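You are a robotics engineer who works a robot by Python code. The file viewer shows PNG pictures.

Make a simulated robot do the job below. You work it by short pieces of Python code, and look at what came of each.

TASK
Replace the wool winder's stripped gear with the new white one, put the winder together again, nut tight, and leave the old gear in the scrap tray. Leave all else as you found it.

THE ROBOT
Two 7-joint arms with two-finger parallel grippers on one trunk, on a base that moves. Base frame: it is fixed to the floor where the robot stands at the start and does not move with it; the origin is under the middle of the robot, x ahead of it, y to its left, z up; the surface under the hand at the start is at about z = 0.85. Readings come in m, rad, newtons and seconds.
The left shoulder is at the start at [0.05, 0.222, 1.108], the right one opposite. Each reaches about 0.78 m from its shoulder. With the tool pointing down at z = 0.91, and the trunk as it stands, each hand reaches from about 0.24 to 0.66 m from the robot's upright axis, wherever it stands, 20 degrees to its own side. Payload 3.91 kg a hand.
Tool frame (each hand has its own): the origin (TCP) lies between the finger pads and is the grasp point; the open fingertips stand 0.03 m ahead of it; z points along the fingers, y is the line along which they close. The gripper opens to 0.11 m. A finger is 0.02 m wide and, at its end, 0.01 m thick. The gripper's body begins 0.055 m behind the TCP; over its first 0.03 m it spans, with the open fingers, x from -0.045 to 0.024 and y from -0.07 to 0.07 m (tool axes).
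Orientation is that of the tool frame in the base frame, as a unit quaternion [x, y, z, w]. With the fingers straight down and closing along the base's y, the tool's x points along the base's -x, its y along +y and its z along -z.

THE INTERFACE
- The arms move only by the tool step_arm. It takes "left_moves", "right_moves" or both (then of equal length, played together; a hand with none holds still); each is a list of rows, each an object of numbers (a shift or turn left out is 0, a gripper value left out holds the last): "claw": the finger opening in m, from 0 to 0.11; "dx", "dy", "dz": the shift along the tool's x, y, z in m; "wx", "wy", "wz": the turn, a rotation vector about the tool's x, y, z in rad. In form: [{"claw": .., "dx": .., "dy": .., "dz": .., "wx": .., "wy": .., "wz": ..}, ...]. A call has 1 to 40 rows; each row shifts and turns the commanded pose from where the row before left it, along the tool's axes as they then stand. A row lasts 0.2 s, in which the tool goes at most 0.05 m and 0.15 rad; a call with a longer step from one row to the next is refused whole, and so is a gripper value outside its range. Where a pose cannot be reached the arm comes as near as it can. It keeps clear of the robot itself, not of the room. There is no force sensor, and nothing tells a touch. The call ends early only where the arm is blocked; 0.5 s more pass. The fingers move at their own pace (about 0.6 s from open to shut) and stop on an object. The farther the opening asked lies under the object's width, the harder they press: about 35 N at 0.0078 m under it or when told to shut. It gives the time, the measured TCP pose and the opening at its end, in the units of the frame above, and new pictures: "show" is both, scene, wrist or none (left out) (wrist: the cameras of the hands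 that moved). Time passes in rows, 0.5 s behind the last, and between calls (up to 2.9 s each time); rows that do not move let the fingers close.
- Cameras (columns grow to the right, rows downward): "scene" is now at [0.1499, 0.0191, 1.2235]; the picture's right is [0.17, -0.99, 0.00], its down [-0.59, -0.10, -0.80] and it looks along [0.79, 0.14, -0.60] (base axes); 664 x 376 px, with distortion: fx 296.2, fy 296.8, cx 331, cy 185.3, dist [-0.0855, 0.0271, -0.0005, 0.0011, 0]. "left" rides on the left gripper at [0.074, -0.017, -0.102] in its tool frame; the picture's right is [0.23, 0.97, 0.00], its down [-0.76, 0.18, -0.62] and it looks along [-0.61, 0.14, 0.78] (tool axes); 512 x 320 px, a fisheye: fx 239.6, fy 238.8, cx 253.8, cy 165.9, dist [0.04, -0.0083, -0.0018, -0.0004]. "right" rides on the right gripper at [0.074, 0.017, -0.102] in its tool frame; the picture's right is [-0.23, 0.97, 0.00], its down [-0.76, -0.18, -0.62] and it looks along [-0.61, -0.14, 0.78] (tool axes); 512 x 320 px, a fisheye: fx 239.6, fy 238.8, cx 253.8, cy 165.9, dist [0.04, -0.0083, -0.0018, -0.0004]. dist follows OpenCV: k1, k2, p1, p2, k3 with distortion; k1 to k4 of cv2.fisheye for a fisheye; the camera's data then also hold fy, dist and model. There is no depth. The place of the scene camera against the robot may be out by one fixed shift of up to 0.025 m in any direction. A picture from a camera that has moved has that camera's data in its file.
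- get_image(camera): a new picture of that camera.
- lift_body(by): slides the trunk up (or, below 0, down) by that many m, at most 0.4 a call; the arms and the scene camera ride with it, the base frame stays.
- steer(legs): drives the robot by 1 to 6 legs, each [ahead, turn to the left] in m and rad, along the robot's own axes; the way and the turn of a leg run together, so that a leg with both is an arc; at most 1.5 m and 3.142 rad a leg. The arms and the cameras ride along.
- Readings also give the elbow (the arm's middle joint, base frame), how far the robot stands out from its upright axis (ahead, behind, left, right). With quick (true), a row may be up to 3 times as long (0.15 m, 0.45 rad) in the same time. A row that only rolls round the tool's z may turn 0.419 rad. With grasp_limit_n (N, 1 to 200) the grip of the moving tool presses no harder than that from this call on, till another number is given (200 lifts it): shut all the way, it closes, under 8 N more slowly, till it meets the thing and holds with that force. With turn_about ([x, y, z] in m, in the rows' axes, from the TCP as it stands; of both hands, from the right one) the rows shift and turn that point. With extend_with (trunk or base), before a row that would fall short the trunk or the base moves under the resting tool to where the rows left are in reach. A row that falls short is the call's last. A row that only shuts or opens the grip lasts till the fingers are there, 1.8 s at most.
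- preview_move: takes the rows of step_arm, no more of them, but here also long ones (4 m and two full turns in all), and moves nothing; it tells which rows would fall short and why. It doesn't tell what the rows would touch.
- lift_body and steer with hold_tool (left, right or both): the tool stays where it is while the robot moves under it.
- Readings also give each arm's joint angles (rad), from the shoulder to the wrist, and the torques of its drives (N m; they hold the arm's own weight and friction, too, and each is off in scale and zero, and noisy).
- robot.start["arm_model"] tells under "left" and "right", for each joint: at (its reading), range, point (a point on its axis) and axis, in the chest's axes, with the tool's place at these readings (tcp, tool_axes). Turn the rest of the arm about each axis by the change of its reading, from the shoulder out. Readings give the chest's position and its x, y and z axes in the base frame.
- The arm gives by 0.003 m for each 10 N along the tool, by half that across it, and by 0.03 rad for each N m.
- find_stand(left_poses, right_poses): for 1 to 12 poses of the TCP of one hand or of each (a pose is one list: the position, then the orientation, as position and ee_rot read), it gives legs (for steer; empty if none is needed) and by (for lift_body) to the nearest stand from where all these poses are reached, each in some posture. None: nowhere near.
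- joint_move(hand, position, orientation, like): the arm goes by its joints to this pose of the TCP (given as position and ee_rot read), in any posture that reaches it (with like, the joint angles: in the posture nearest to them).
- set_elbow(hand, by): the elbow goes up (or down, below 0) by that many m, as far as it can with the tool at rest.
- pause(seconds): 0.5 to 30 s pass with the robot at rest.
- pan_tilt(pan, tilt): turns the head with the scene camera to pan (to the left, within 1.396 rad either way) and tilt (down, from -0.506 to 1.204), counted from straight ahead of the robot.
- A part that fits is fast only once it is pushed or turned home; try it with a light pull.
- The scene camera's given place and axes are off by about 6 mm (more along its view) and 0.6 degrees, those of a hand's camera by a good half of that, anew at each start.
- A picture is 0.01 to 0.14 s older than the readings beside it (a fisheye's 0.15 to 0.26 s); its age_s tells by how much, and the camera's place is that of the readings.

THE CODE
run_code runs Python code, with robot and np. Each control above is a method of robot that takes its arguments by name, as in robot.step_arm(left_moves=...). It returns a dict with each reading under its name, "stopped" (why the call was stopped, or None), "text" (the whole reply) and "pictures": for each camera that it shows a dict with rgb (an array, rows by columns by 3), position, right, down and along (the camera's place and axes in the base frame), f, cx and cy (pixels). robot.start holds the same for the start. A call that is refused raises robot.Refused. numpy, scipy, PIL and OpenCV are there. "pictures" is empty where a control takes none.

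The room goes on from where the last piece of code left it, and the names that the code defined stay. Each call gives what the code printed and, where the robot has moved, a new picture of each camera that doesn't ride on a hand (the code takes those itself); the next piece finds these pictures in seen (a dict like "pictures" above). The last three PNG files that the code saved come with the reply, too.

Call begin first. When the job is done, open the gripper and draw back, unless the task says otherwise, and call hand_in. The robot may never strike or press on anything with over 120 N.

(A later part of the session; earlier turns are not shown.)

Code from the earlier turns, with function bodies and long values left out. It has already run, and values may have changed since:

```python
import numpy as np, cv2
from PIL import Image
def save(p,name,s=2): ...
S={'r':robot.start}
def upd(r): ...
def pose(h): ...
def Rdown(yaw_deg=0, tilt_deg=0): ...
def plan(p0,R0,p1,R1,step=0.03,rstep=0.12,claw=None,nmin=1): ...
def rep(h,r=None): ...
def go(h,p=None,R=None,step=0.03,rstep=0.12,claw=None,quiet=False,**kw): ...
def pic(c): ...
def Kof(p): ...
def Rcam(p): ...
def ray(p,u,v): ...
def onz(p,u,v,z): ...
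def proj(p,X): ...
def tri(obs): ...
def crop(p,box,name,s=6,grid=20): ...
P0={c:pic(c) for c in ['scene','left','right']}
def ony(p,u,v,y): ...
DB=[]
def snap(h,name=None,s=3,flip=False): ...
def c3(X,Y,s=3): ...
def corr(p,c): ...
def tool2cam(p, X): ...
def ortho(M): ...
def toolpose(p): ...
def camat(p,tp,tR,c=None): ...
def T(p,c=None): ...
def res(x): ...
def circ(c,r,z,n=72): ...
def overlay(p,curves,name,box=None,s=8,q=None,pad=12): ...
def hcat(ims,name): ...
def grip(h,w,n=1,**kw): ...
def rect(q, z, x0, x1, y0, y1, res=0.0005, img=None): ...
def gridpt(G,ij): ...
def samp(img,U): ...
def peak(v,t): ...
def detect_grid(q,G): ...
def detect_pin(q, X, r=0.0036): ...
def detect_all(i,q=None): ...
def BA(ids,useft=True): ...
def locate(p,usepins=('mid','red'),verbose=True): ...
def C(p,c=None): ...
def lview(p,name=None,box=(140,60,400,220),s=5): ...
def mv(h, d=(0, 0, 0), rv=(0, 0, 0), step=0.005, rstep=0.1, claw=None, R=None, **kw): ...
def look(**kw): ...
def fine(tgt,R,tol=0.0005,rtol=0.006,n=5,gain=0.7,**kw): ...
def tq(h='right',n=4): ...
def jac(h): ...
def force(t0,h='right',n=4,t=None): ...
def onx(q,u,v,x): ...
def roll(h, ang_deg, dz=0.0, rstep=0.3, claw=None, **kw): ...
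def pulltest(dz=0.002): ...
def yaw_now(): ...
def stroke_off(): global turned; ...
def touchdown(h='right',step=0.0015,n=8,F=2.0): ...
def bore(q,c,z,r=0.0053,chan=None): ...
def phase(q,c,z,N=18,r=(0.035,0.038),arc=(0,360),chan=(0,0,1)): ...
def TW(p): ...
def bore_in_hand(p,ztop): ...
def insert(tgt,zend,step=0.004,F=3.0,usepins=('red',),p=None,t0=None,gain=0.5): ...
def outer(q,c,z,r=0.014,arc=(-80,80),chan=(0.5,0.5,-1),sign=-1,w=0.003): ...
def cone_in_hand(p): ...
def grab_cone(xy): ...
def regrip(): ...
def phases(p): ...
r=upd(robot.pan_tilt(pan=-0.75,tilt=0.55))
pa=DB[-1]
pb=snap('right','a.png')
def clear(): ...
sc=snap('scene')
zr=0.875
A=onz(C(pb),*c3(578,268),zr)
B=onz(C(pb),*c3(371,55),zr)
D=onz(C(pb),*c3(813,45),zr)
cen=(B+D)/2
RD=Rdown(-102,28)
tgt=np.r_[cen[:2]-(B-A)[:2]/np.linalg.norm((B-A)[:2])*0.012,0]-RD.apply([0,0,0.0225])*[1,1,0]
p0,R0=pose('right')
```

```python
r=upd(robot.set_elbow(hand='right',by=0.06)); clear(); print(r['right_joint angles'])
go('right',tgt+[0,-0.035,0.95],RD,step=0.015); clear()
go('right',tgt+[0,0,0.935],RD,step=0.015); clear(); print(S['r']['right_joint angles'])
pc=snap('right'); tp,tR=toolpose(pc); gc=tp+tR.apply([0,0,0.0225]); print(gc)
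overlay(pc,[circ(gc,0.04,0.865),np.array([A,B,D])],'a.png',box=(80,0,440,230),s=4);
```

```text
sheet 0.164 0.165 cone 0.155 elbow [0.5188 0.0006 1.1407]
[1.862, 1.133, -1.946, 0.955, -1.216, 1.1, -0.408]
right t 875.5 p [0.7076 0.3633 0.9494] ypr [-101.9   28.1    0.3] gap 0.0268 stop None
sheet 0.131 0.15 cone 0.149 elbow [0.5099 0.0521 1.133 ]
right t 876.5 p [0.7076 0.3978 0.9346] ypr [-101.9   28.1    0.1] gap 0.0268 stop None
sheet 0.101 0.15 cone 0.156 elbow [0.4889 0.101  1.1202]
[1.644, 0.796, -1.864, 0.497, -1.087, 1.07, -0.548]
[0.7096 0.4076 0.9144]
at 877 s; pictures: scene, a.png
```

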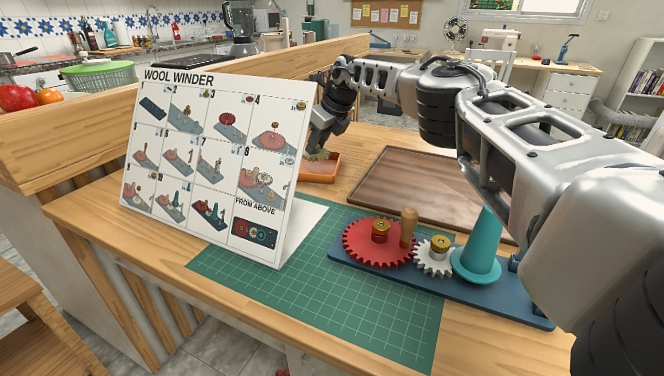

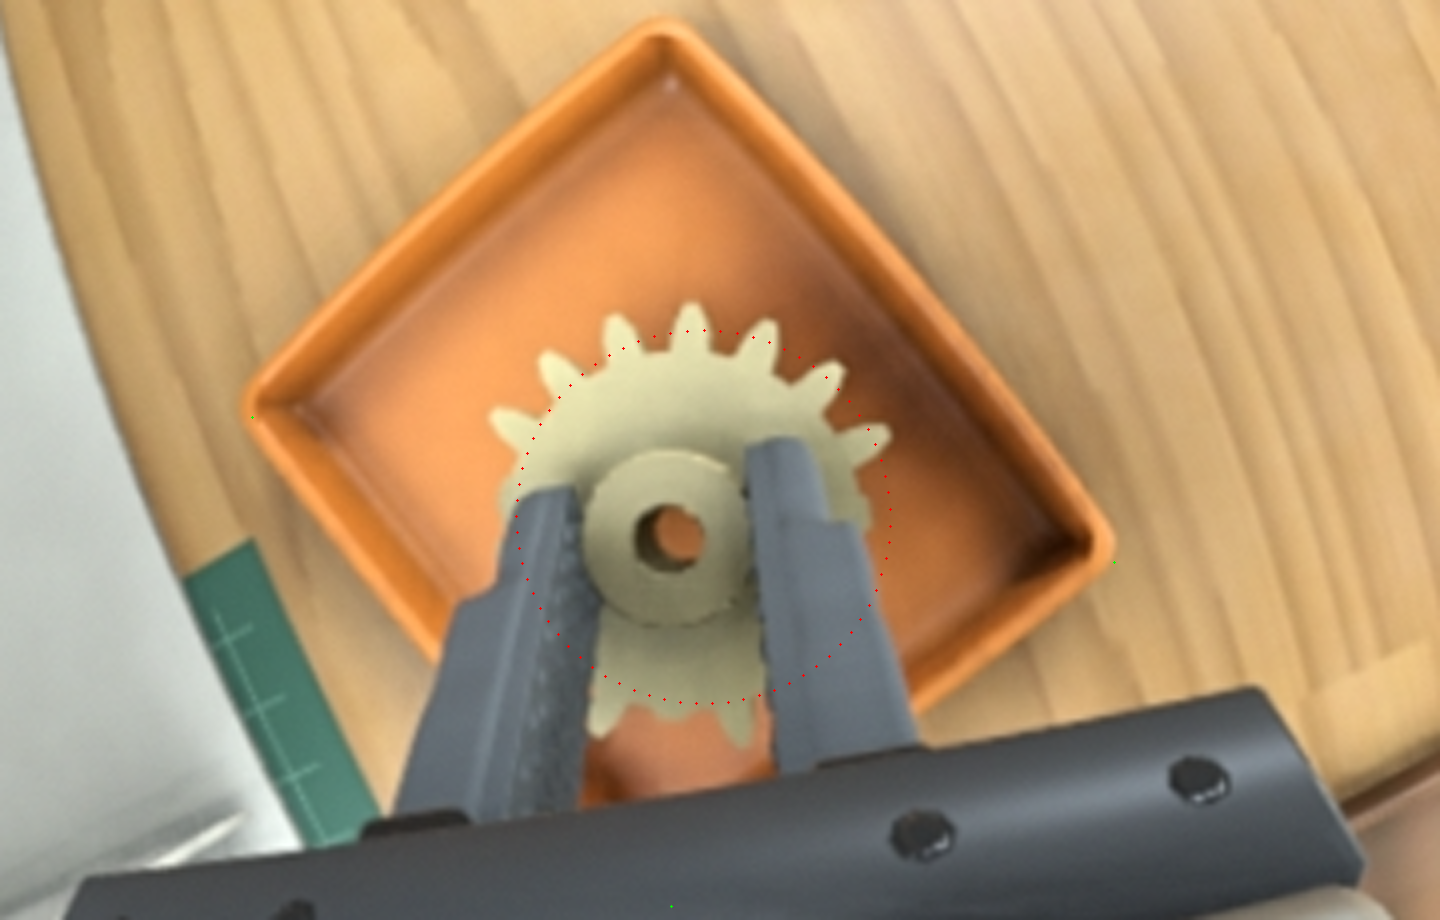

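```python
go('right',tgt+[0,-0.003,0.915],RD,step=0.01); clear()
go('right',tgt+[0,-0.003,0.9015],RD,step=0.006); clear(); print(S['r']['right_joint angles'])
ok=touchdown(n=7,F=2.5); print(ok); clear()
p1=snap('right')
if ok:
    mv('right',[0,0,0.0005]); grip('right',0.05); p2=snap('right')
    hcat([overlay(x,[np.zeros((1,3))],None,box=(120,0,380,220),s=3) for x in (p1,p2)],'a.png')
```

```text
right t 877.8 p [0.7101 0.392  0.9158] ypr [-101.9   27.9   -0.3] gap 0.0268 stop None
sheet 0.11 0.157 cone 0.144 elbow [0.493  0.0987 1.1085]
right t 878.6 p [0.7089 0.3953 0.8999] ypr [-101.9   27.9   -0.3] gap 0.0268 stop None
sheet 0.111 0.16 cone 0.139 elbow [0.4921 0.102  1.0997]
[1.562, 0.789, -1.838, 0.469, -1.061, 1.025, -0.588]
[0.7073 0.395  0.8996] [-0.07 -0.27  0.35]
[0.7088 0.3955 0.8987] [-0.22 -0.4   0.46]
[0.7078 0.3948 0.8969] [0.3  0.25 0.16]
[0.7078 0.395  0.8957] [-0.3  -0.62  1.33]
[0.7065 0.3941 0.8952] [-0.88 -0.43  3.74]
True
sheet 0.112 0.158 cone 0.137 elbow [0.4963 0.0976 1.1005]
right t 892.4 p [0.7058 0.3937 0.896 ] ypr [-102.2   27.6    0. ] gap 0.05 stop None
at 893 s; pictures: scene, a.png
```

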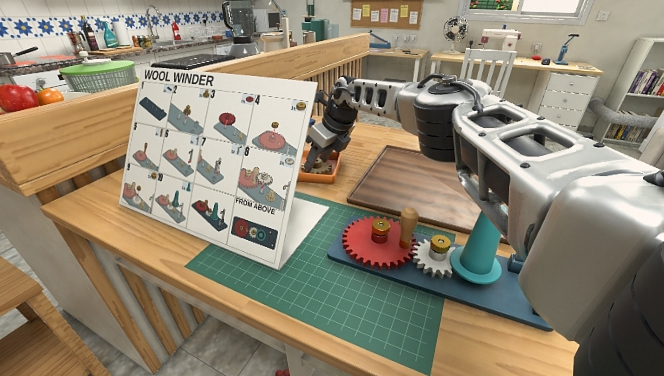

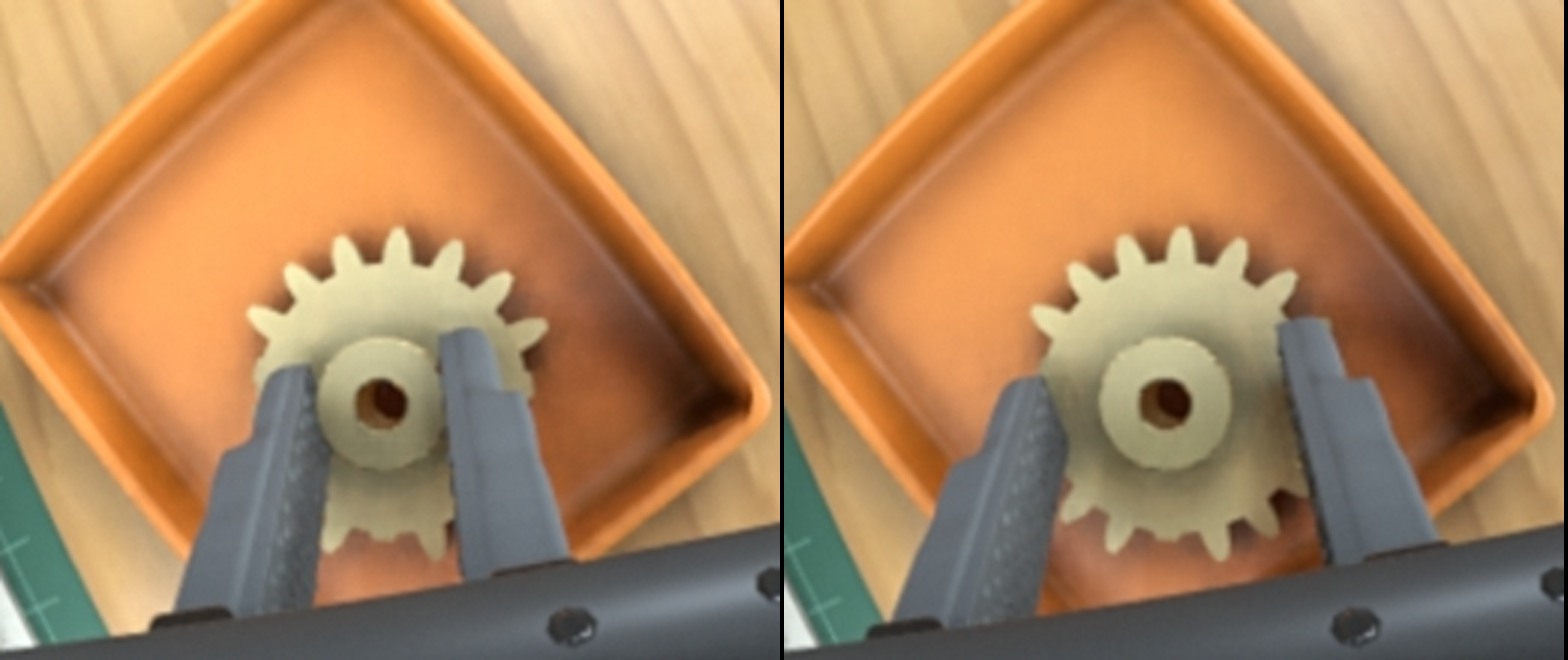

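```python
go('right',tgt+[0,-0.01,0.94],RD,step=0.015); clear()
go('right',[0.71,0.34,0.975],RD,step=0.02); clear(); snap('right','a.png')
go('right',[0.715,0.25,1.02],RD,step=0.025); clear()
go('right',[0.65,0.13,1.08],Rdown(-130,20),claw=0.11); clear()
if S['r']['right_elbow'][2]>1.11:
    r=upd(robot.steer(legs=[[0,-0.85]])); print(r['stopped'],r['robot x, y, heading'])
    r=upd(robot.pan_tilt(pan=-0.2,tilt=0.7))
```

```text
right t 894.1 p [0.7117 0.386  0.9388] ypr [-101.5   28.1    0.4] gap 0.0497 stop None
sheet 0.114 0.153 cone 0.149 elbow [0.4963 0.0848 1.122 ]
right t 895.2 p [0.7083 0.3395 0.9726] ypr [-102.1   28.2   -0.3] gap 0.0497 stop None
sheet 0.151 0.157 cone 0.155 elbow [0.5169 0.0225 1.1427]
right t 897.1 p [0.7146 0.2522 1.0212] ypr [-102.1   27.9    0.1] gap 0.0497 stop None
sheet 0.217 0.189 cone 0.175 elbow [ 0.5209 -0.0597  1.1454]
right t 898.9 p [0.6483 0.1298 1.0787] ypr [-130.1   20.1    0.1] gap 0.1098 stop None
sheet 0.267 0.205 cone 0.191 elbow [ 0.5034 -0.1446  1.105 ]
at 899 s; pictures: scene, a.png
```

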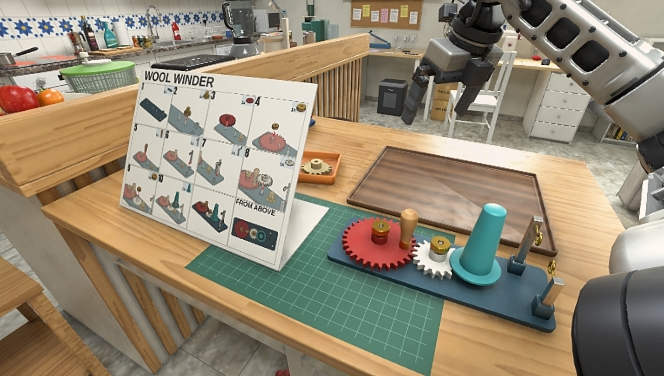

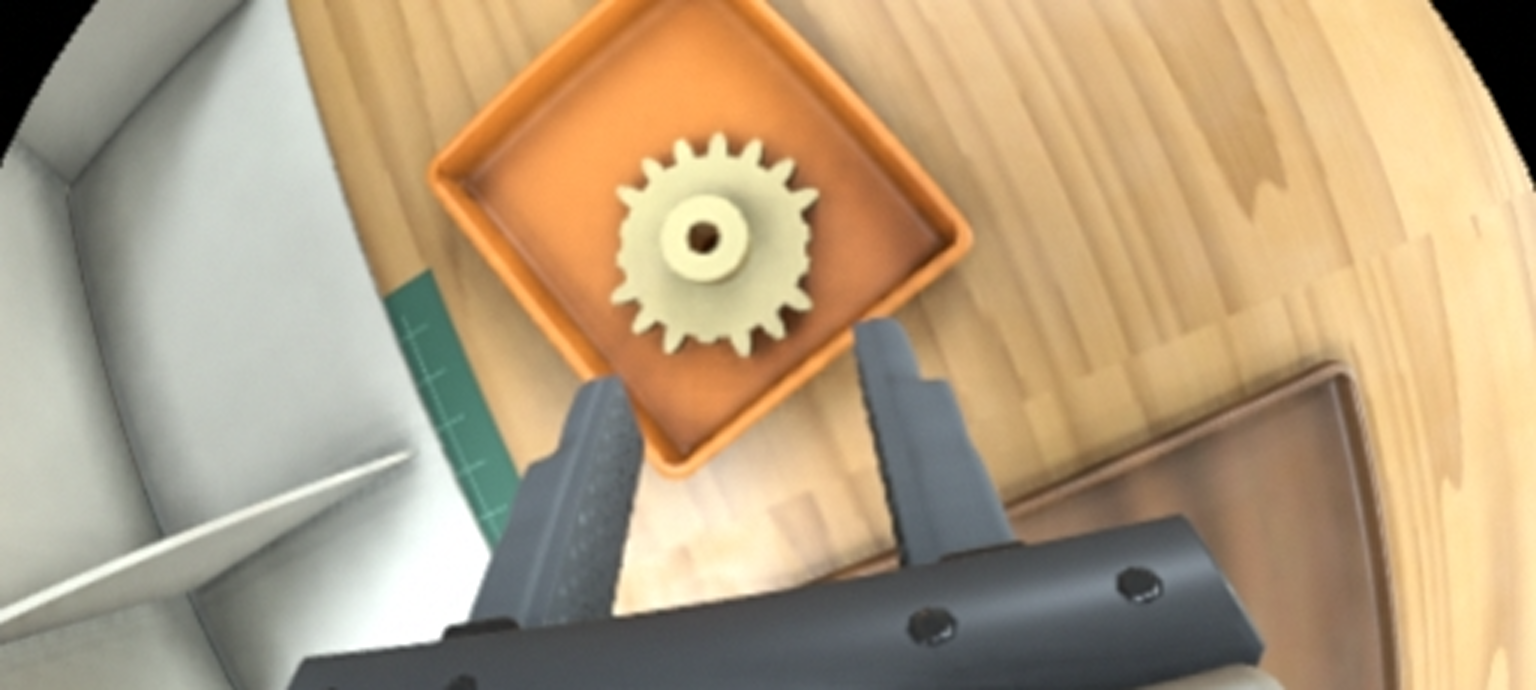

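```python
r=upd(robot.steer(legs=[[0,-0.85]])); print(r['stopped'],r['robot x, y, heading'])
go('right',[0.48,-0.22,1.09],Rdown(-90,0),rstep=0.15)
go('right',[0.50,0.076,1.06],Rdown(0,0),rstep=0.15)
pf=look()
a_=rect(C(DB[22]),0.876,0.43,0.60,-0.11,0.26,0.00035)[0]; b_=rect(C(pf),0.876,0.43,0.60,-0.11,0.26,0.00035)[0]
Image.fromarray(np.vstack([a_,b_])).save('a.png')
go('right',[0.42,-0.14,1.12],Rdown(10,0))
r=upd(robot.steer(legs=[[0,-S['r']['robot x, y, heading'][2]]])); print(r['stopped'],r['robot x, y, heading']); rep('left'); rep('right')
r=upd(robot.pan_tilt(pan=0.171,tilt=0.648))
Image.fromarray(np.vstack([cv2.resize(np.ascontiguousarray(x['rgb']),None,fx=1.6,fy=1.6,interpolation=cv2.INTER_CUBIC) for x in (P0['scene'],r['pictures']['scene'])])).save('b.png')
```

```text
None [-0.0005, 0.0014, 0.362]
right t 904.2 p [ 0.4791 -0.2214  1.0922] ypr [-90.    0.2   0. ] gap 0.1098 stop None
right t 906.9 p [0.4993 0.0776 1.0564] ypr [ 0.2  0.  -0.3] gap 0.1098 stop None
loc 281 [0.4992 0.0769 1.0568] [ 0.06 -0.16 -0.3 ] D [ 0.0001 -0.0004  0.0001] n 20 ['mid', 'red'] rms 0.4
right t 909.4 p [ 0.4216 -0.1385  1.1206] ypr [ 9.9 -0.1 -0. ] gap 0.1098 stop None
None [0.0001, -0.0029, -0.006]
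left t 911.2 p [0.3044 0.3354 1.1314] ypr [-0.1 -0.2  0.2] gap 0.1098 stop None
right t 911.2 p [ 0.3442 -0.2786  1.1206] ypr [-10.9  -0.   -0.1] gap 0.1098 stop None
at 913 s; pictures: scene, a.png, b.png
```

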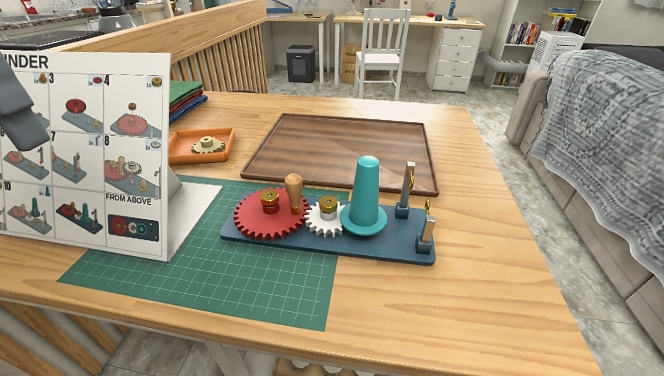

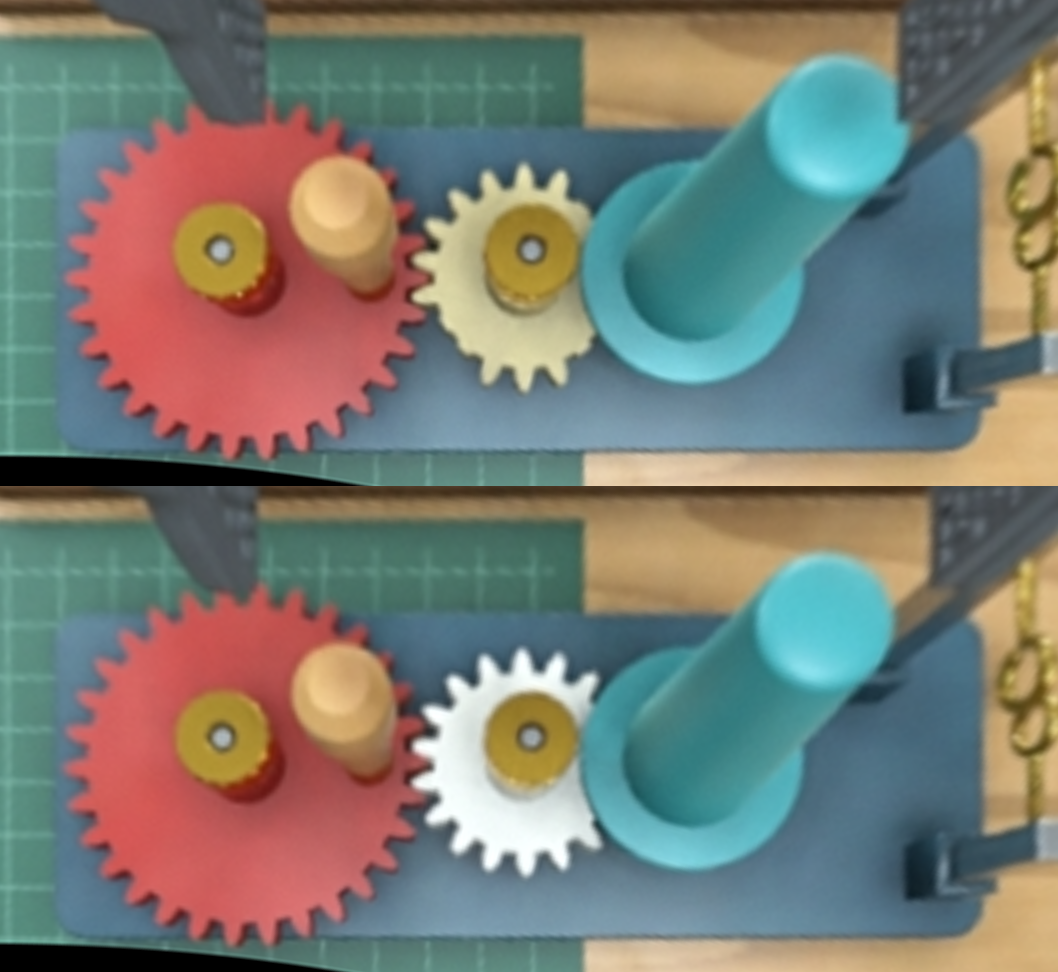

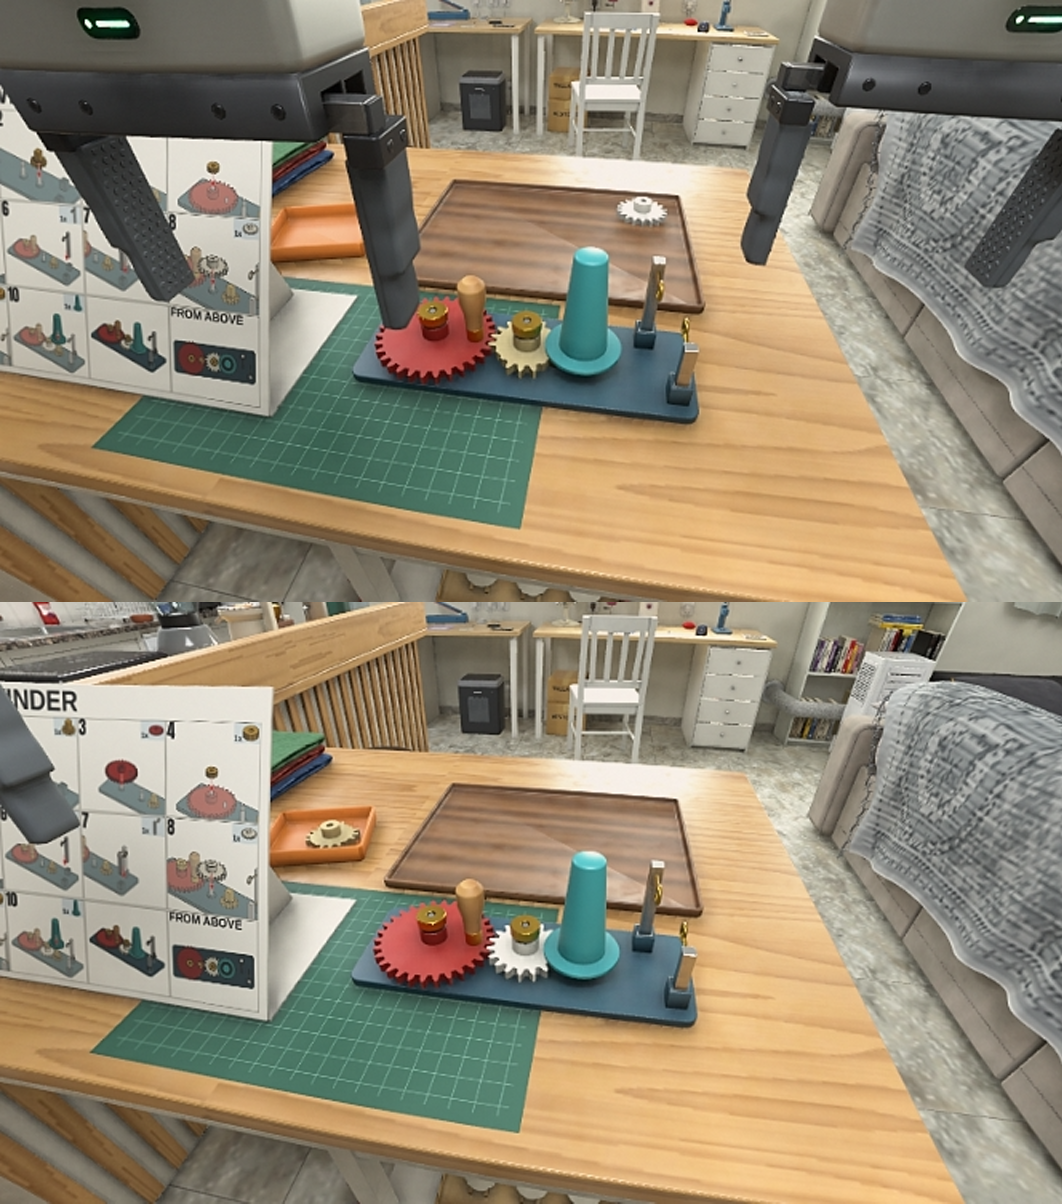

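Request:
hand_in()

```text
Handed in.
```

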